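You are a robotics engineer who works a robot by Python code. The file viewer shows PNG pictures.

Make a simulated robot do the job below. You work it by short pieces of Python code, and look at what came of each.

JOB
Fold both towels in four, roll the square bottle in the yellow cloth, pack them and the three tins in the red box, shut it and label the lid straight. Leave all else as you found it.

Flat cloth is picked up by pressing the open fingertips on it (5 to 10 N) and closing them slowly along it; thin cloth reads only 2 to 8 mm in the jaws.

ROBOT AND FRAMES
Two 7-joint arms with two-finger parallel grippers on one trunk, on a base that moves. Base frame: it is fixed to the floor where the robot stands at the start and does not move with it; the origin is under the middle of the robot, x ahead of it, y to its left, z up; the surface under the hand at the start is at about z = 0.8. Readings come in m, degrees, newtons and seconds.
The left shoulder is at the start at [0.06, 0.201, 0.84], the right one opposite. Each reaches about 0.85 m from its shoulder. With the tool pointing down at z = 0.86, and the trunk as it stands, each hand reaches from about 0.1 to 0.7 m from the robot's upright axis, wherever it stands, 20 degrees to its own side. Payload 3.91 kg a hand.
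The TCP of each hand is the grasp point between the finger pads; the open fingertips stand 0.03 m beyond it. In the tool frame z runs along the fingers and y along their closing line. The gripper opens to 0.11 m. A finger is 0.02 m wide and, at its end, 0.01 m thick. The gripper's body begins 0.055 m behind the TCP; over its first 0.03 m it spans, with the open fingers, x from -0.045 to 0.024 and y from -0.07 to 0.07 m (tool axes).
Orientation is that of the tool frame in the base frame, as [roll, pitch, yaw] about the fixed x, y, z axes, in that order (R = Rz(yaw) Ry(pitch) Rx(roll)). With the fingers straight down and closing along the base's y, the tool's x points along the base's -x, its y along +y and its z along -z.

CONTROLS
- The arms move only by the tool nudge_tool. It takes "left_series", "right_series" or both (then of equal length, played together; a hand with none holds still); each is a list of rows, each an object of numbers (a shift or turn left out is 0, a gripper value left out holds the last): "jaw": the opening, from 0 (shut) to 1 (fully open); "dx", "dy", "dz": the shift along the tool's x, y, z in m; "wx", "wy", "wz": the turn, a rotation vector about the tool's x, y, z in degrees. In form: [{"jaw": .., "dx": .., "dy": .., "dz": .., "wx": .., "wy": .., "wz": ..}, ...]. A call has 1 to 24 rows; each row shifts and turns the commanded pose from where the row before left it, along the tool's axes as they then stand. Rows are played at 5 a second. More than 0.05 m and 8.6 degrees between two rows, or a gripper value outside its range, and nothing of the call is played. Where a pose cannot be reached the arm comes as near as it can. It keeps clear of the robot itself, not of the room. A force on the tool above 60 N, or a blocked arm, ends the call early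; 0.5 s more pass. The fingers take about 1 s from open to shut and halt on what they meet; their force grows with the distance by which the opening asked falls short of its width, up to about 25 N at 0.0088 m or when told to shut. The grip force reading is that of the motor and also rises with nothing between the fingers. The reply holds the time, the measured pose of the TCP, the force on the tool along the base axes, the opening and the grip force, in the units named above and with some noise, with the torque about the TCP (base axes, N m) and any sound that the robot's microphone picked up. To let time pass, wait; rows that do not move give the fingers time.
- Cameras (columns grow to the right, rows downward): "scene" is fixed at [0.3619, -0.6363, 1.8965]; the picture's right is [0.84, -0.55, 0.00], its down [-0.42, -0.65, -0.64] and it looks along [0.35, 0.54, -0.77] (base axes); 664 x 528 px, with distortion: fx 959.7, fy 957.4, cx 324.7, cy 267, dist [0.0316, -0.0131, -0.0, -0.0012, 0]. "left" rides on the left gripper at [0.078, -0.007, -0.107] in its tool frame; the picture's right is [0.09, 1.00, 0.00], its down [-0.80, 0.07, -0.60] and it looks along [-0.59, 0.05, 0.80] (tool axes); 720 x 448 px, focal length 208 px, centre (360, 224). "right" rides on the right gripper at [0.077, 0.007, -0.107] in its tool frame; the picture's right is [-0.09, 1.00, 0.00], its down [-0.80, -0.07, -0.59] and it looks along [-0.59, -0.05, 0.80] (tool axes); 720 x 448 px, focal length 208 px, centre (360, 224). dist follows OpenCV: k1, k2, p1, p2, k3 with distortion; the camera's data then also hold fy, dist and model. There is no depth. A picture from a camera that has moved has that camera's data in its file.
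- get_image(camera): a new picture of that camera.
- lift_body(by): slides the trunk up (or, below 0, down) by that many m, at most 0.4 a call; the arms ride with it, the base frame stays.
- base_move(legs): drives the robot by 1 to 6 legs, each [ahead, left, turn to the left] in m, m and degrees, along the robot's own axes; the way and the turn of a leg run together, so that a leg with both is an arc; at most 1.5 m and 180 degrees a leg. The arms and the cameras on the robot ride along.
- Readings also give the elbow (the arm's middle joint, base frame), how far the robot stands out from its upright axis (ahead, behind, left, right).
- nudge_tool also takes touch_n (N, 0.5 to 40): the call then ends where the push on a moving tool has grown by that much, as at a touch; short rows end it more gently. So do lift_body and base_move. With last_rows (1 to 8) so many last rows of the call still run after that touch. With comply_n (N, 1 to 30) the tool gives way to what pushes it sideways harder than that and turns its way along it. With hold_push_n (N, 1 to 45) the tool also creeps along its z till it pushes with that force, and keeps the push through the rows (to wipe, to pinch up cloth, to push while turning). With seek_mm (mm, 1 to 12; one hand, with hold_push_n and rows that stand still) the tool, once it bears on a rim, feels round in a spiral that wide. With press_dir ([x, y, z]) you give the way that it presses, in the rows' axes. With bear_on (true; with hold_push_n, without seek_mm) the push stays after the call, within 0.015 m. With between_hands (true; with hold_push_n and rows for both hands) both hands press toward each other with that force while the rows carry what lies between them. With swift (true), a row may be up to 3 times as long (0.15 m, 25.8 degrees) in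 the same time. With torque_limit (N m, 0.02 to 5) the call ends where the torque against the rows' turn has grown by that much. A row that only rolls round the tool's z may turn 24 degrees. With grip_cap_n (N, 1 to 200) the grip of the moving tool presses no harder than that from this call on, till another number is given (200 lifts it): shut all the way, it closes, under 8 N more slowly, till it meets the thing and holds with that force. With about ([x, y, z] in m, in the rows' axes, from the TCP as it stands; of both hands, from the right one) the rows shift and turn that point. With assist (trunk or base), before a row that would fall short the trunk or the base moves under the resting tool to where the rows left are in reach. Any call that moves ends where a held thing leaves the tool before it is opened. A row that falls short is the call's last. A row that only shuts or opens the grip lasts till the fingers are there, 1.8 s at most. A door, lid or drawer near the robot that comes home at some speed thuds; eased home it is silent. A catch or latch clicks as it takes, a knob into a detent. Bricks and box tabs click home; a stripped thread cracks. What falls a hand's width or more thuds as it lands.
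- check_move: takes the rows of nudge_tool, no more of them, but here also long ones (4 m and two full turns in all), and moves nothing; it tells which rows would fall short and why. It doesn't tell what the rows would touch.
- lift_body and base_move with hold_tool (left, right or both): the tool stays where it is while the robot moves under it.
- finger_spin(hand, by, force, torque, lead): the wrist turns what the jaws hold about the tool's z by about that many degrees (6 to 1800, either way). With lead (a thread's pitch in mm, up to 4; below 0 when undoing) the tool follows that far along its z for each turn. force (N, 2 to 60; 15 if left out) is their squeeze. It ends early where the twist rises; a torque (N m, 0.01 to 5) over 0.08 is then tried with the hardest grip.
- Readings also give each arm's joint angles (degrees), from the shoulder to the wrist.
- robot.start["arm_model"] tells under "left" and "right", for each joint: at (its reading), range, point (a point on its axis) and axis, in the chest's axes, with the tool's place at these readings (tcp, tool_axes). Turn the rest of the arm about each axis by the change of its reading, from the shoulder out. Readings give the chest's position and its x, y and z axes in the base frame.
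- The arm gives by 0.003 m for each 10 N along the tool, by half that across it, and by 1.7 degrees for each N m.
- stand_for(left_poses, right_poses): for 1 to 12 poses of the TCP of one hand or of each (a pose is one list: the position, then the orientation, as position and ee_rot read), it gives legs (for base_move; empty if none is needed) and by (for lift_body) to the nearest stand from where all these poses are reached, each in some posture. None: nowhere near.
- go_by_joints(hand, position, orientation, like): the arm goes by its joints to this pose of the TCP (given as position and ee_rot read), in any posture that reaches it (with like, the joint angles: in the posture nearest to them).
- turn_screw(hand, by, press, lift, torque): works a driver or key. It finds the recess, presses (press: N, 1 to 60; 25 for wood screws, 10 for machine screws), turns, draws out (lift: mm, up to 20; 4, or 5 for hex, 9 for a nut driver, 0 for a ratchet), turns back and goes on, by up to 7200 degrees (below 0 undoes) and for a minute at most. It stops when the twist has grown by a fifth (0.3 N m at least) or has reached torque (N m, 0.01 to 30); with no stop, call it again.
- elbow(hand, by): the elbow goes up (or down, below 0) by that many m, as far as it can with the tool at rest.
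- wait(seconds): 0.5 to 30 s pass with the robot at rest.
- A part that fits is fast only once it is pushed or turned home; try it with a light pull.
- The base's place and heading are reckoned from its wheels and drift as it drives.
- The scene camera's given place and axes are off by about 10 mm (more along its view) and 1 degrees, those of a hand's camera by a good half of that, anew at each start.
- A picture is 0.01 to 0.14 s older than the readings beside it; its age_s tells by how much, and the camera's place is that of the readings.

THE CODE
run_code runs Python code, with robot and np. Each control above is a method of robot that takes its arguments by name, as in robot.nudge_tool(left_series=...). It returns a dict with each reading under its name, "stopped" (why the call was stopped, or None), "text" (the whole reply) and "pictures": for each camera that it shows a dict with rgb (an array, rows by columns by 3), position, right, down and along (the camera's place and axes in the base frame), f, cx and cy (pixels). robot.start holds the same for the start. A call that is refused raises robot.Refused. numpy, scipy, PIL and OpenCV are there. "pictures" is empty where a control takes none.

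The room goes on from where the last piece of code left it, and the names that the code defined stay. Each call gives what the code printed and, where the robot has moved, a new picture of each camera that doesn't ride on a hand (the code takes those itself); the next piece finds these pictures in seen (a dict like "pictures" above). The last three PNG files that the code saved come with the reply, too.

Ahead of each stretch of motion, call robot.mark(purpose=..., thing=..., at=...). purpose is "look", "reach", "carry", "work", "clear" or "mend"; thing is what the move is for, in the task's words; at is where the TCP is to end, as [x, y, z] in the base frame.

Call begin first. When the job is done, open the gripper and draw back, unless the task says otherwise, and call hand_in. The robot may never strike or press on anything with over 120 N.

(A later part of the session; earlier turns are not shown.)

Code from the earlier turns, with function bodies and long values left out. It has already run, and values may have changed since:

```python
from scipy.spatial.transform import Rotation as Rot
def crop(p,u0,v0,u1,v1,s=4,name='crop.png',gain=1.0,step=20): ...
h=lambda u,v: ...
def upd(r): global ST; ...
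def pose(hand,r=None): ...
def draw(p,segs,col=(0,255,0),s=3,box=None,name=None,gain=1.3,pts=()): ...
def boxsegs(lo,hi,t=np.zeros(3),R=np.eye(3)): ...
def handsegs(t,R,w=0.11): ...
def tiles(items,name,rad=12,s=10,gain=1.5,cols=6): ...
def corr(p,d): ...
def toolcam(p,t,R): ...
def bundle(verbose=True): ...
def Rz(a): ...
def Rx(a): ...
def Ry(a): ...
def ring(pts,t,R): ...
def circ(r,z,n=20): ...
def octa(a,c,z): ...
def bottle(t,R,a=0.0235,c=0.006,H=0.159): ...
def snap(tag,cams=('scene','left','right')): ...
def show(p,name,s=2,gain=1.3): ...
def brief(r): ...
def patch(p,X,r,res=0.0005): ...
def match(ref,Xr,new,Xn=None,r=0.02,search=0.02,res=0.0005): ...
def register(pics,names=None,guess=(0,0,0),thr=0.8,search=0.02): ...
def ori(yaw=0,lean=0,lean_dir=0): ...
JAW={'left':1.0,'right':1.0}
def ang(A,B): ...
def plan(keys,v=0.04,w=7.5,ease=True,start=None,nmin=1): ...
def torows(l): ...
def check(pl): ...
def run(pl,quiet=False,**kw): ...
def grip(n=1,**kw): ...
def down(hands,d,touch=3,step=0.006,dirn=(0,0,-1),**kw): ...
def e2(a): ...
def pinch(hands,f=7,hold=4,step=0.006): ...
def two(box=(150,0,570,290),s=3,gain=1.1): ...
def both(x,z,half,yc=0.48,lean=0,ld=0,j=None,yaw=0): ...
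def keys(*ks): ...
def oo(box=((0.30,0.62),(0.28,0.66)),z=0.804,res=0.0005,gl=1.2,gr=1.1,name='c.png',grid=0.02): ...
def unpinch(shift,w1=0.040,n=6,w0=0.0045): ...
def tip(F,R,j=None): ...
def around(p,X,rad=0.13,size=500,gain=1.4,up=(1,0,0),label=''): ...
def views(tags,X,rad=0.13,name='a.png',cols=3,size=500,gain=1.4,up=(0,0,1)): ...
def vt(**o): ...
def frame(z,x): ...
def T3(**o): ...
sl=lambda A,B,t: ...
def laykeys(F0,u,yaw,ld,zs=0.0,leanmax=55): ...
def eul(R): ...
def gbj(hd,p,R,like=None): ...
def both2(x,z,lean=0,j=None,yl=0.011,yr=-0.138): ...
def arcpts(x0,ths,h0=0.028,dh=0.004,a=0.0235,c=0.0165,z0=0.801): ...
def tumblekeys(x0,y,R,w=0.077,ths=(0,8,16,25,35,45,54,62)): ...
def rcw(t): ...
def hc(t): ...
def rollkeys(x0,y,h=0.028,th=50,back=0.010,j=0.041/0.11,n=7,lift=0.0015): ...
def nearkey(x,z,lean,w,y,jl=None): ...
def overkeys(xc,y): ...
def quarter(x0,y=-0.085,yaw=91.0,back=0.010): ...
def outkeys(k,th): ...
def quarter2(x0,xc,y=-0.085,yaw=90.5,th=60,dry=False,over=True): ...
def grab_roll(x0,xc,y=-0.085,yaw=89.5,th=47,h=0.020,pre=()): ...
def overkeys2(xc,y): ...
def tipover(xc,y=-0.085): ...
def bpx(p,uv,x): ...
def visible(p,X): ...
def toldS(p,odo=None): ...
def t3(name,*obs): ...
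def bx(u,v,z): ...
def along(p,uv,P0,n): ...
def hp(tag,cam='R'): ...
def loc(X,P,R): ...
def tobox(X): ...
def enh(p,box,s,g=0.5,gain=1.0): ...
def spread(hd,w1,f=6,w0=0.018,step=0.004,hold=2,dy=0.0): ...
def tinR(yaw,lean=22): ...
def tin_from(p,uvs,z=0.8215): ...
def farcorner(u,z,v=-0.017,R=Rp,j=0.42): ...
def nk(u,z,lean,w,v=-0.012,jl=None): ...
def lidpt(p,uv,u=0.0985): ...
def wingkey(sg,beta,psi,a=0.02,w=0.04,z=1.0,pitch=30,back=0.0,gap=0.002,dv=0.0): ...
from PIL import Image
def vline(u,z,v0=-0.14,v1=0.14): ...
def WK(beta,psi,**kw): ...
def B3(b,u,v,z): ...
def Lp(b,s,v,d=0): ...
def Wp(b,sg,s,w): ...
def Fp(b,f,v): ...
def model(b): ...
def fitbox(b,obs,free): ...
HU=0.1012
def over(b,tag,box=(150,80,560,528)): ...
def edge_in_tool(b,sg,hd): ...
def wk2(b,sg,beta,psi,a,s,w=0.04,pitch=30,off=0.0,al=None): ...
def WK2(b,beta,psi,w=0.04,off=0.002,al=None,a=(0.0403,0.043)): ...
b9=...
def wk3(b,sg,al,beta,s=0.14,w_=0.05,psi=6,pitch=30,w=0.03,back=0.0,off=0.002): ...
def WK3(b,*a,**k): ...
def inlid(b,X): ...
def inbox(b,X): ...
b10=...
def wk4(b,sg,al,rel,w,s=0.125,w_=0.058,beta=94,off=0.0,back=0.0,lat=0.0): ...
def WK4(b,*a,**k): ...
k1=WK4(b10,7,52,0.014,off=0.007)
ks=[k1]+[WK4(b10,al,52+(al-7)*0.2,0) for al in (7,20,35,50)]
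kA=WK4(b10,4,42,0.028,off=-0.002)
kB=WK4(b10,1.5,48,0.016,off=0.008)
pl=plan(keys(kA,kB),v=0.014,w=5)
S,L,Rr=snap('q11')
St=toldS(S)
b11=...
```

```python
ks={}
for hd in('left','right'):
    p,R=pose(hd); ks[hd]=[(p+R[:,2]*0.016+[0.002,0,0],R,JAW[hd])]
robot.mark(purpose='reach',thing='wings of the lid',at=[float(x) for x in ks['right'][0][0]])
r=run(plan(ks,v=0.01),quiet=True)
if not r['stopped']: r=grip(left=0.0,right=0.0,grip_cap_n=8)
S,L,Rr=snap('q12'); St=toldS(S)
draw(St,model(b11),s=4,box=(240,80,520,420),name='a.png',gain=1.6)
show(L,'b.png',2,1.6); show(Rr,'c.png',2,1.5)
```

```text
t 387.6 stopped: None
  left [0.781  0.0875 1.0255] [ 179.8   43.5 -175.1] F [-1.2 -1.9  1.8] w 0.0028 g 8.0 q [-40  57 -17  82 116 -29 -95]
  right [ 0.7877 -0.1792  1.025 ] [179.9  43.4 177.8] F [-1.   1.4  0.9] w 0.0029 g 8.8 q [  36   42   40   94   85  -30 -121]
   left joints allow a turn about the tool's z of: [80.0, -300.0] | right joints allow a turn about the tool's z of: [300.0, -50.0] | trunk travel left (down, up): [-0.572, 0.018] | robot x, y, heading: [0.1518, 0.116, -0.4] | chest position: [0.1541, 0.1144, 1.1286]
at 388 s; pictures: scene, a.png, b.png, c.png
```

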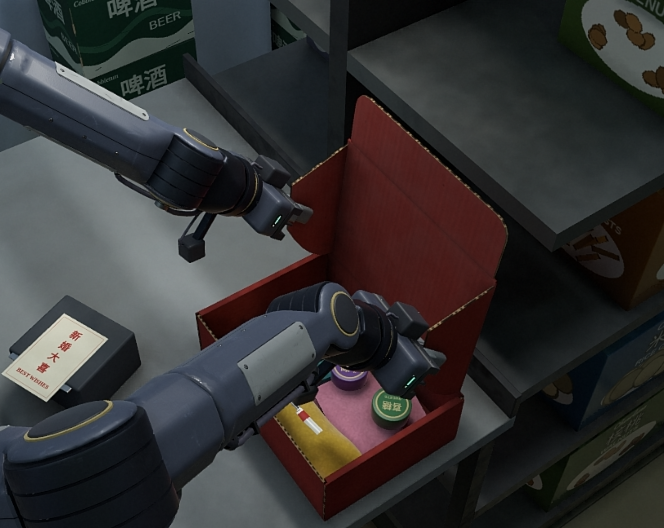

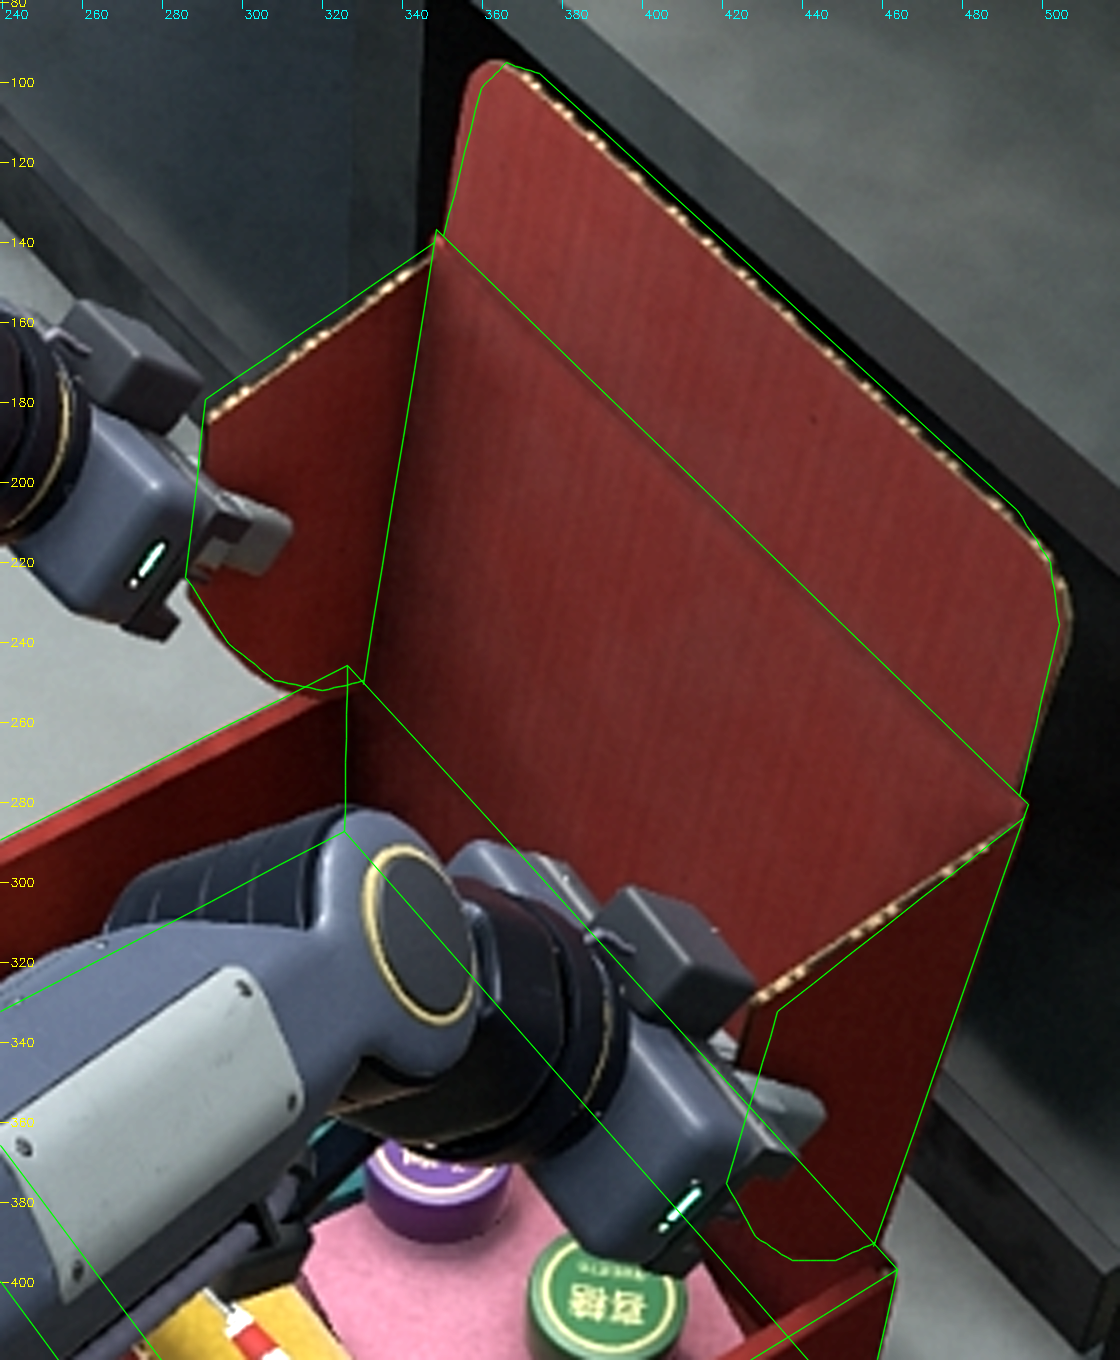

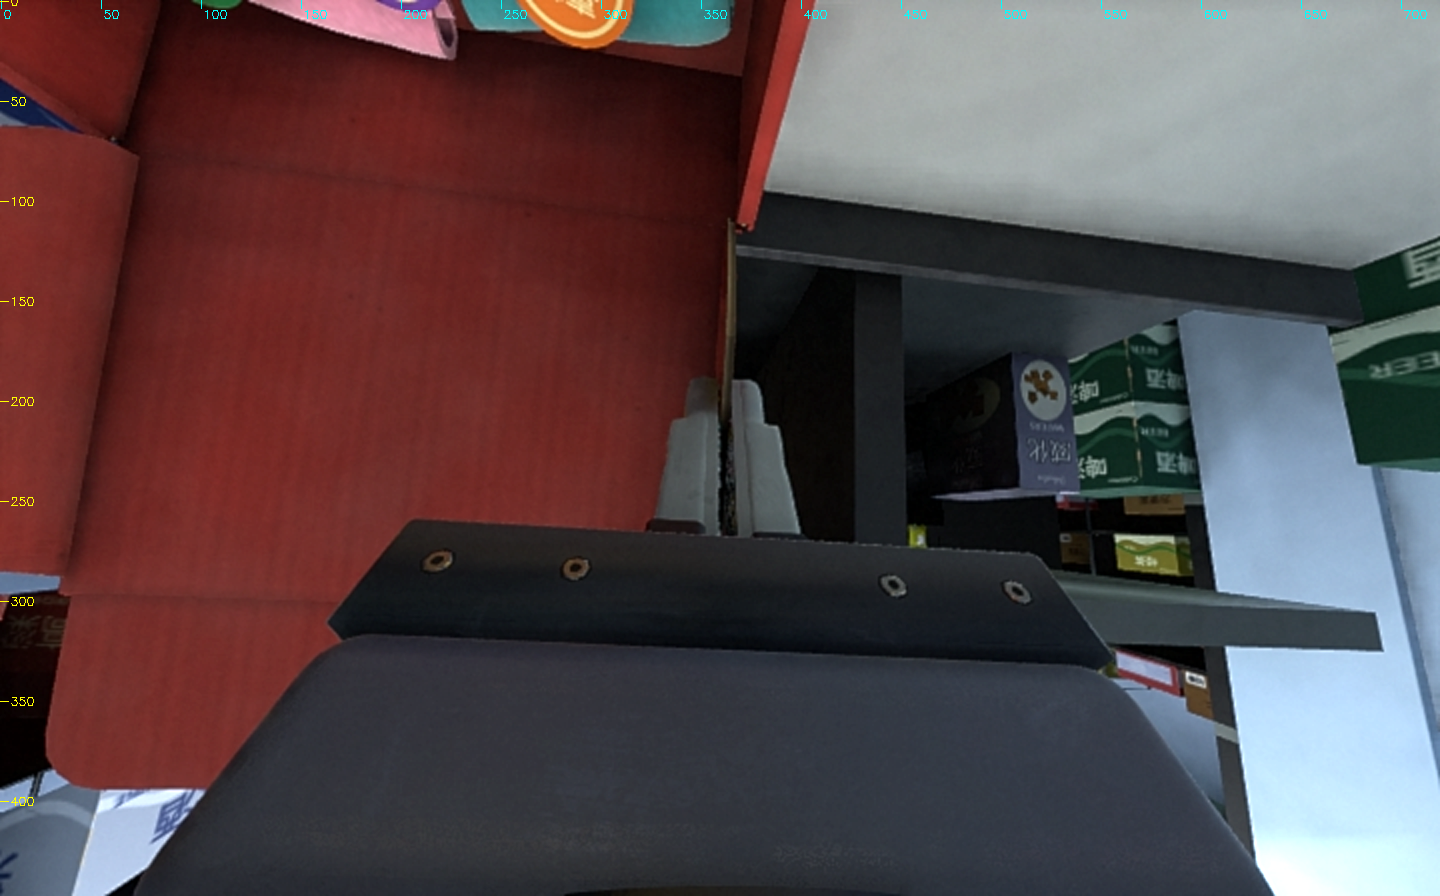

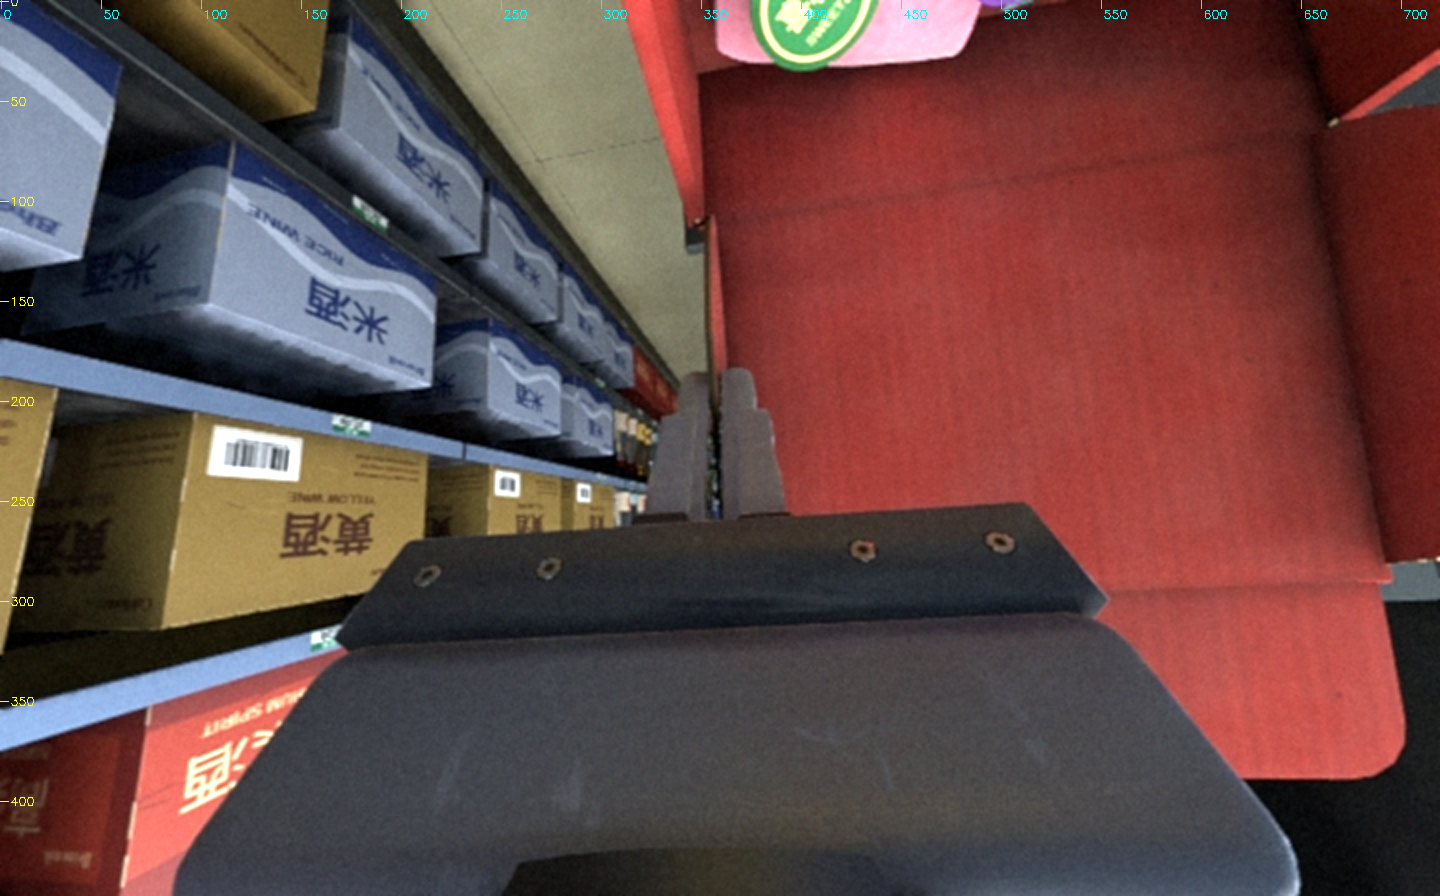

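```python
crop(L,20,40,120,120,s=8,name='a.png',gain=2.2,step=10); crop(Rr,610,30,710,110,s=8,name='b.png',gain=1.8,step=10)
A=crop(L,330,80,400,140,s=8,name=None,gain=2.0,step=10); B=crop(Rr,320,80,390,140,s=8,name=None,gain=1.6,step=10); Image.fromarray(np.hstack([A,B])).save('c.png')
print(inbox(b11,t3('hl',(L,(361.5,109)),(Rr,(657,65)))),inbox(b11,t3('hr',(L,(68,77)),(Rr,(358,110)))))
print(inbox(b11,t3('LL',(St,(349,139.5)),(Rr,(695,290)))),inbox(b11,t3('LR',(St,(495.5,281)),(L,(30,296)))))
```

```text
hl [0.8454 0.0899 0.8951] [[np.float64(-0.3), np.float64(2.4)], [np.float64(1.4), np.float64(-3.1)]]
hr [ 0.8574 -0.1785  0.8949] [[np.float64(-0.6), np.float64(-1.5)], [np.float64(0.2), np.float64(1.2)]]
[0.0974 0.1341 0.8951] [ 0.1021 -0.1345  0.8949]
LL [0.869  0.0894 1.0925] [[np.float64(-0.6), np.float64(-0.1)], [np.float64(-1.6), np.float64(-0.1)]]
LR [ 0.8804 -0.1808  1.09  ] [[np.float64(0.1), np.float64(-0.7)], [np.float64(-1.1), np.float64(-0.5)]]
[0.121  0.133  1.0925] [ 0.1251 -0.1374  1.09  ]
at 388 s; pictures: a.png, b.png, c.png
```

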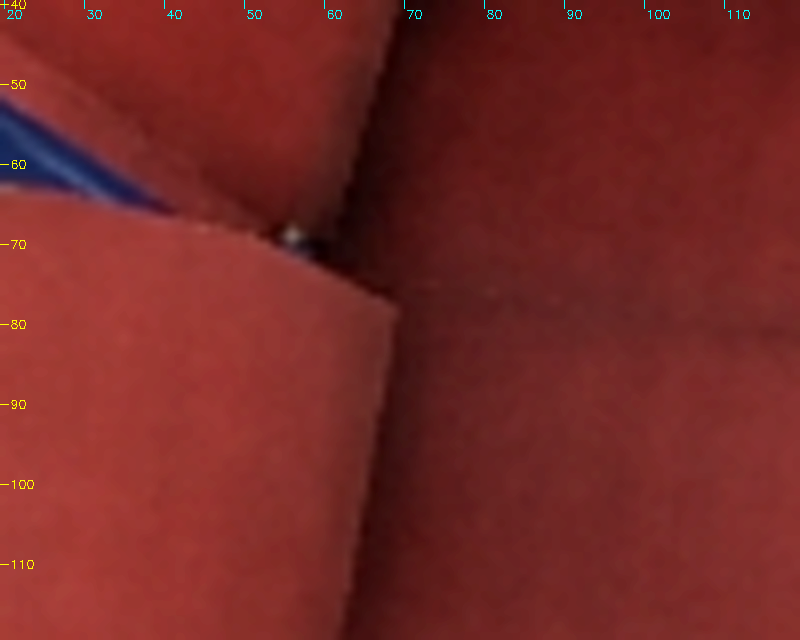

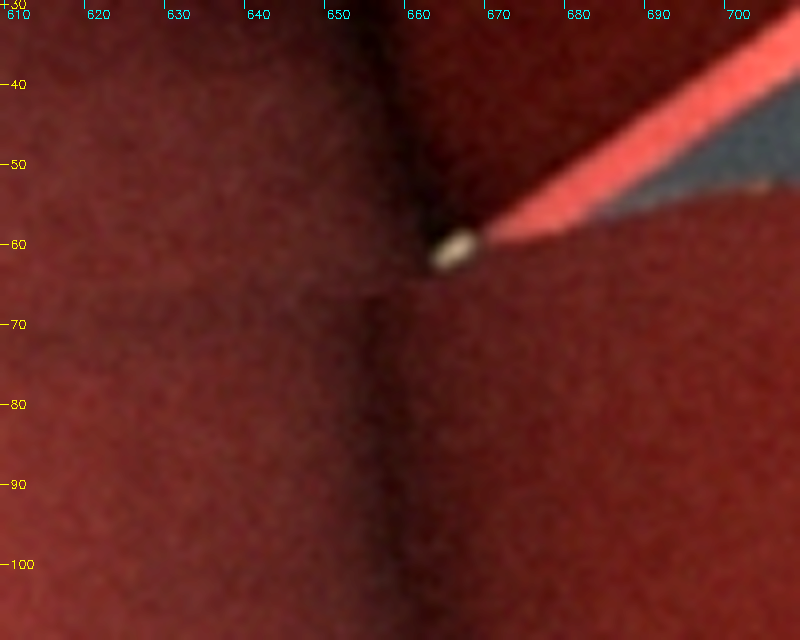

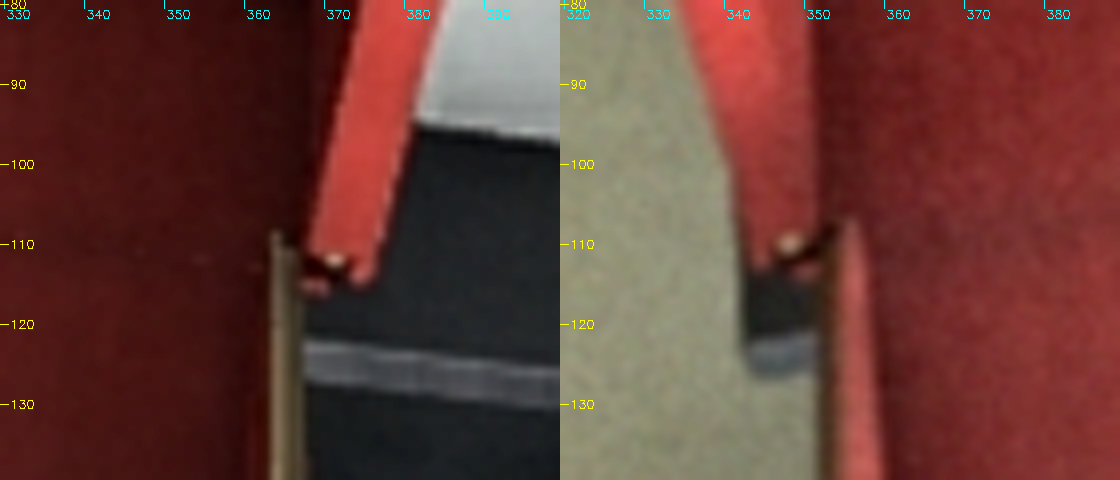

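```python
HZ=0.893; LL=0.199
b12=dict(b11,yaw=2.3,al=-6.4,bl=94,br=94,x=0.7515)
H0=B3(b12,HU,0,HZ); AXV=Rz(b12['yaw'])@np.array([0,-1.,0])   # closing turns about -v
def rotv(ax,deg): return Rot.from_rotvec(np.array(ax)*np.radians(deg)).as_matrix()
G0={hd:pose(hd) for hd in('left','right')}
def swing(al):
    da=al-b12['al']; piv=22*da/56.4; out={}
    for hd,(p,R) in G0.items():
        C=p+0.018*R[:,2]; C2=H0+rotv(AXV,da)@(C-H0); R2=rotv(AXV,da)@R
        R2=rotv(R2[:,1]*np.sign(R2[:,1]@AXV),-piv)@R2
        out[hd]=(C2-0.018*R2[:,2],R2,0.0)
    return out
pl=plan(keys(*[swing(a) for a in (3,12,22,32,41,50)]),v=0.014,w=4); check(pl)
for k in pl['left'][::2]+pl['left'][-1:]: print(inbox(b12,k[0]+0.03*k[1][:,2]).round(3),round(np.degrees(np.arcsin(-k[1][2,2])),1),' cam',inbox(b12,k[0]+k[1]@[0.078,0,-0.107]).round(3),'body',inbox(b12,k[0]+k[1]@[0.024,0,-0.055]).round(3))
robot.mark(purpose='work',thing='lid with its wings',at=[float(x) for x in swing(50)['right'][0]])
r=run(plan(keys(*[swing(a) for a in (3,12,22)]),v=0.012,w=4))
print(r['left_ft_torque'],r['right_ft_torque'])
S,L,Rr=snap('q13'); St=toldS(S)
over(dict(b12,al=22),'q13')
```

```text
12 rows; check: every row is in reach
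[0.055 0.134 1.004] 46.5  cam [-0.095  0.127  1.049] body [-0.02   0.13   1.049]
[0.04  0.134 0.996] 41.7  cam [-0.114  0.127  1.029] body [-0.039  0.13   1.034]
[0.022 0.134 0.983] 35.4  cam [-0.134  0.127  0.998] body [-0.061  0.131  1.012]
[0.007 0.134 0.966] 29.2  cam [-0.15   0.127  0.965] body [-0.079  0.131  0.987]
[-0.005  0.134  0.948] 22.9  cam [-0.161  0.127  0.929] body [-0.092  0.131  0.959]
[-0.013  0.134  0.927] 16.7  cam [-0.166  0.128  0.892] body [-0.101  0.131  0.929]
[-0.016  0.134  0.912] 12.1  cam [-0.167  0.128  0.864] body [-0.105  0.131  0.906]
[-0.016  0.134  0.912] 12.1  cam [-0.167  0.128  0.864] body [-0.105  0.131  0.906]
t 389.5 stopped: None
  left [0.7264 0.0847 0.9825] [-177.5   61.1 -172.7] F [-2.4 -1.7  2.7] w 0.0028 g 7.7 q [-62  70 -39 100  60 -26 -13]
  right [ 0.7339 -0.1812  0.9813] [176.2  60.8 175.1] F [-4.2  1.   5.5] w 0.003 g 8.1 q [ 56  53  52 113  19 -39 -74]
   left joints allow a turn about the tool's z of: [230.0, -280.0] | right joints allow a turn about the tool's z of: [320.0, -220.0] | trunk travel left (down, up): [-0.572, 0.018] | robot x, y, heading: [0.1518, 0.116, -0.4] | chest position: [0.1526, 0.1142, 1.1277]
  miss left [-1.  -0.8  1.3] 0.5
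  miss right [-0.9  0.3  2.5] 0.4
[0.17, -0.46, 0.11] [-0.1, -0.08, 0.09]
at 389 s; pictures: scene, a.png, b.png, c.png
```

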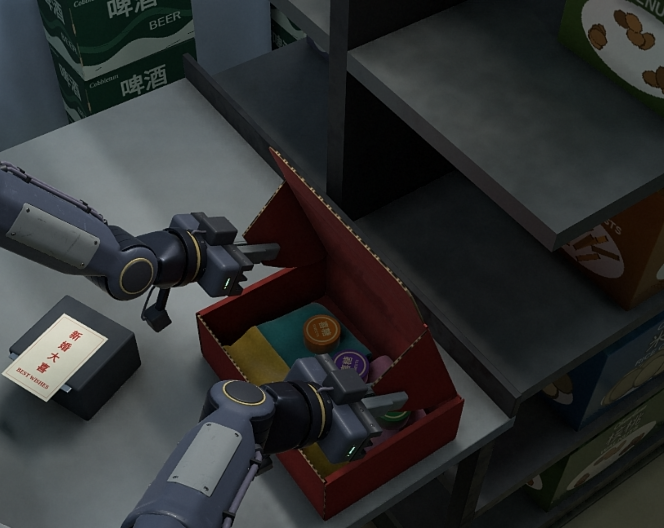

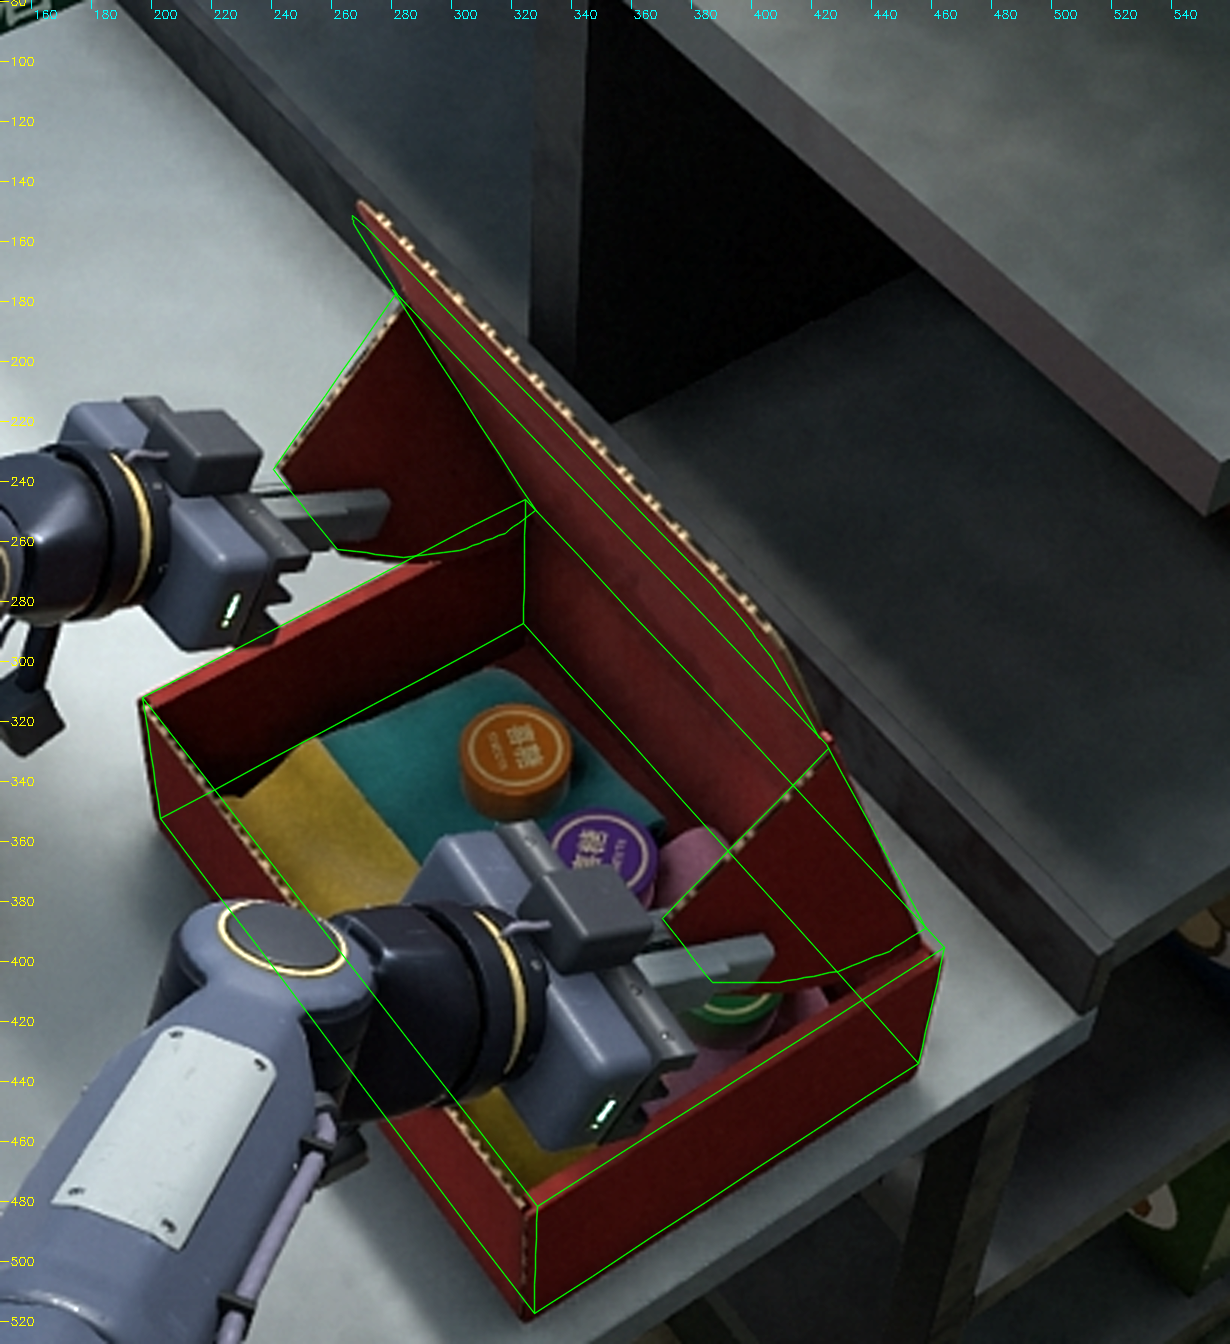

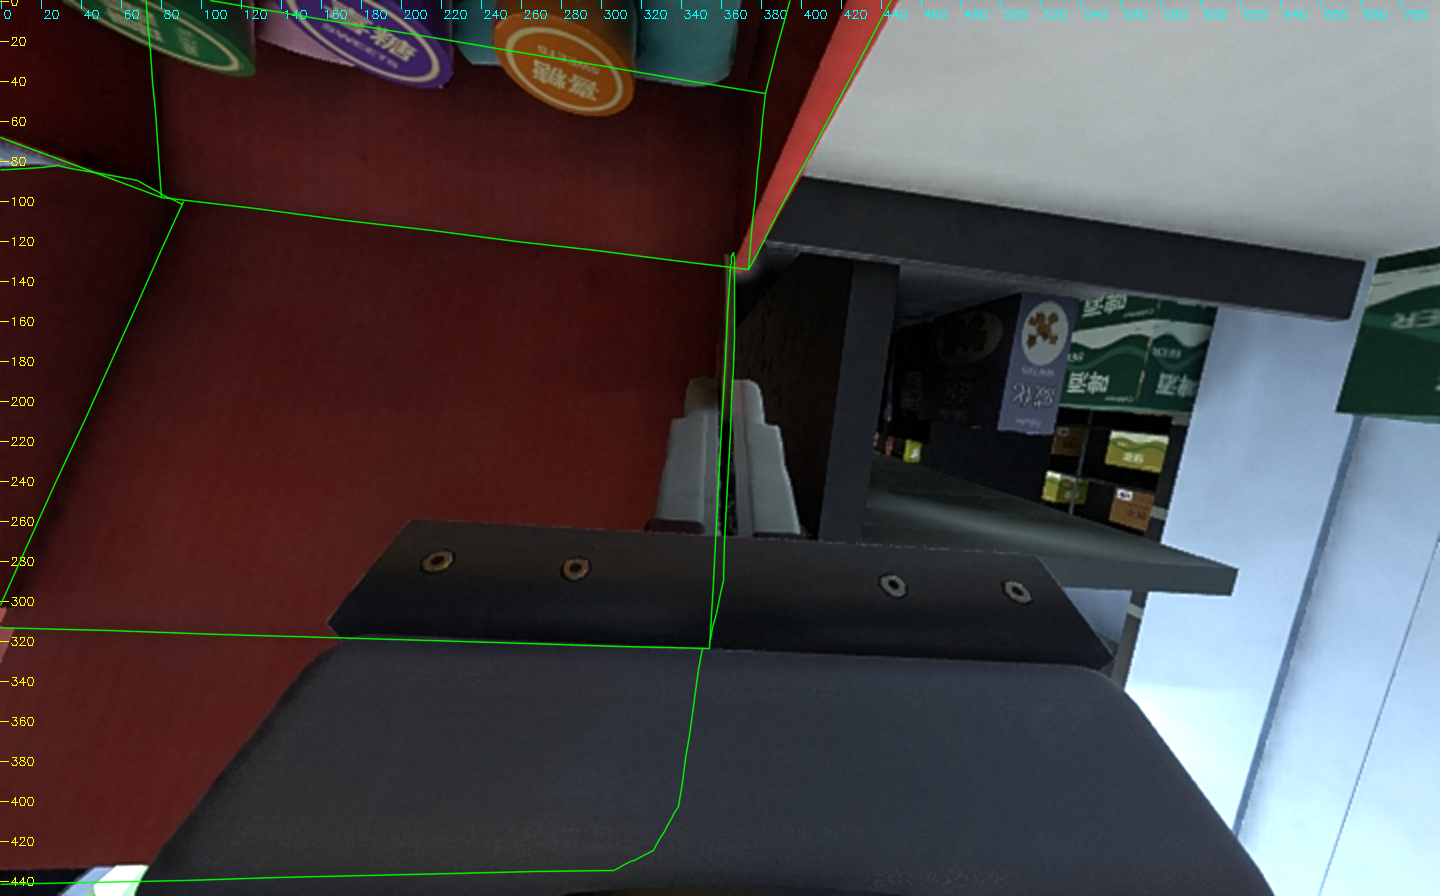

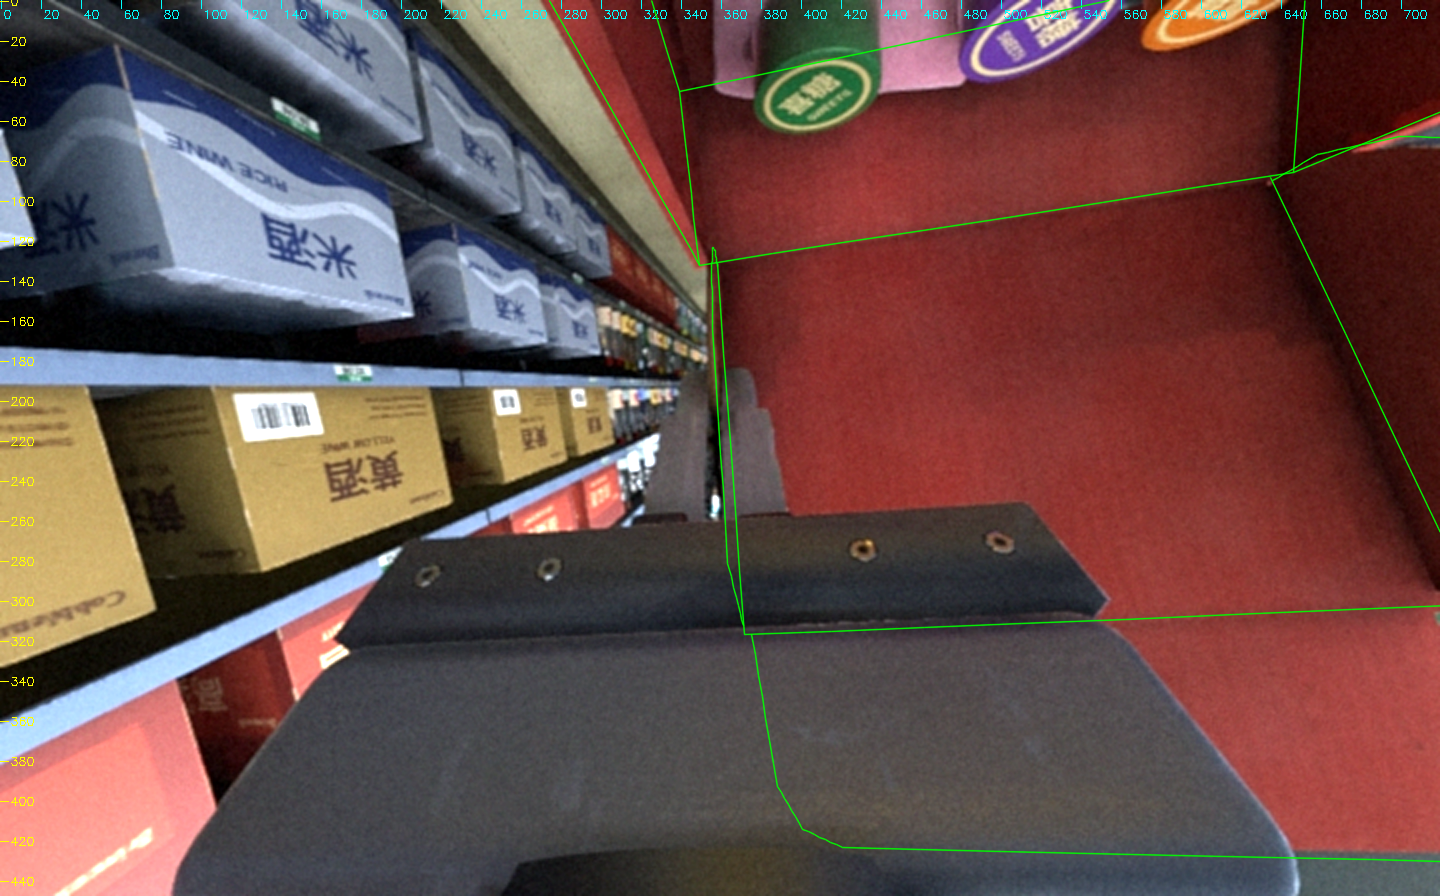

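```python
def swing2(al):
    o=swing(al); f=min(1,(al-22)/10)
    for hd,dr in(('left',0.0008),('right',0.0015)):
        p,R,j=o[hd]; e=p-H0; e-=AXV*(e@AXV); e/=np.linalg.norm(e); o[hd]=(p+e*dr*f,R,j)
    return o
pl=plan(keys(*[swing2(a) for a in (31,40,48)]),v=0.011,w=4,start=swing(22))
r=run(pl)
print(r['left_ft_torque'],r['right_ft_torque'])
S,L,Rr=snap('q14'); St=toldS(S)
over(dict(b12,al=47.5),'q14')
```

```text
t 391.4 stopped: None
  left [0.6997 0.0838 0.9233] [-169.4   76.6 -165.4] F [-3.2 -1.9 -0.8] w 0.0029 g 8.3 q [-61  85 -34 102  54 -53   6]
  right [ 0.7086 -0.1826  0.9225] [164.8  76.5 164.8] F [-1.2  0.4  4.9] w 0.0032 g 8.7 q [ 70  77  54 115 -22 -48 -66]
   left joints allow a turn about the tool's z of: [70.0, -260.0] | right joints allow a turn about the tool's z of: [310.0, -210.0] | trunk travel left (down, up): [-0.572, 0.018] | robot x, y, heading: [0.1518, 0.116, -0.4] | chest position: [0.1531, 0.1139, 1.1277]
  miss left [-0.9 -0.7  0.3] 0.4
  miss right [-0.1  0.2  3. ] 0.5
[0.13, -0.56, 0.23] [-0.18, -0.1, -0.07]
at 391 s; pictures: scene, a.png, b.png, c.png
```

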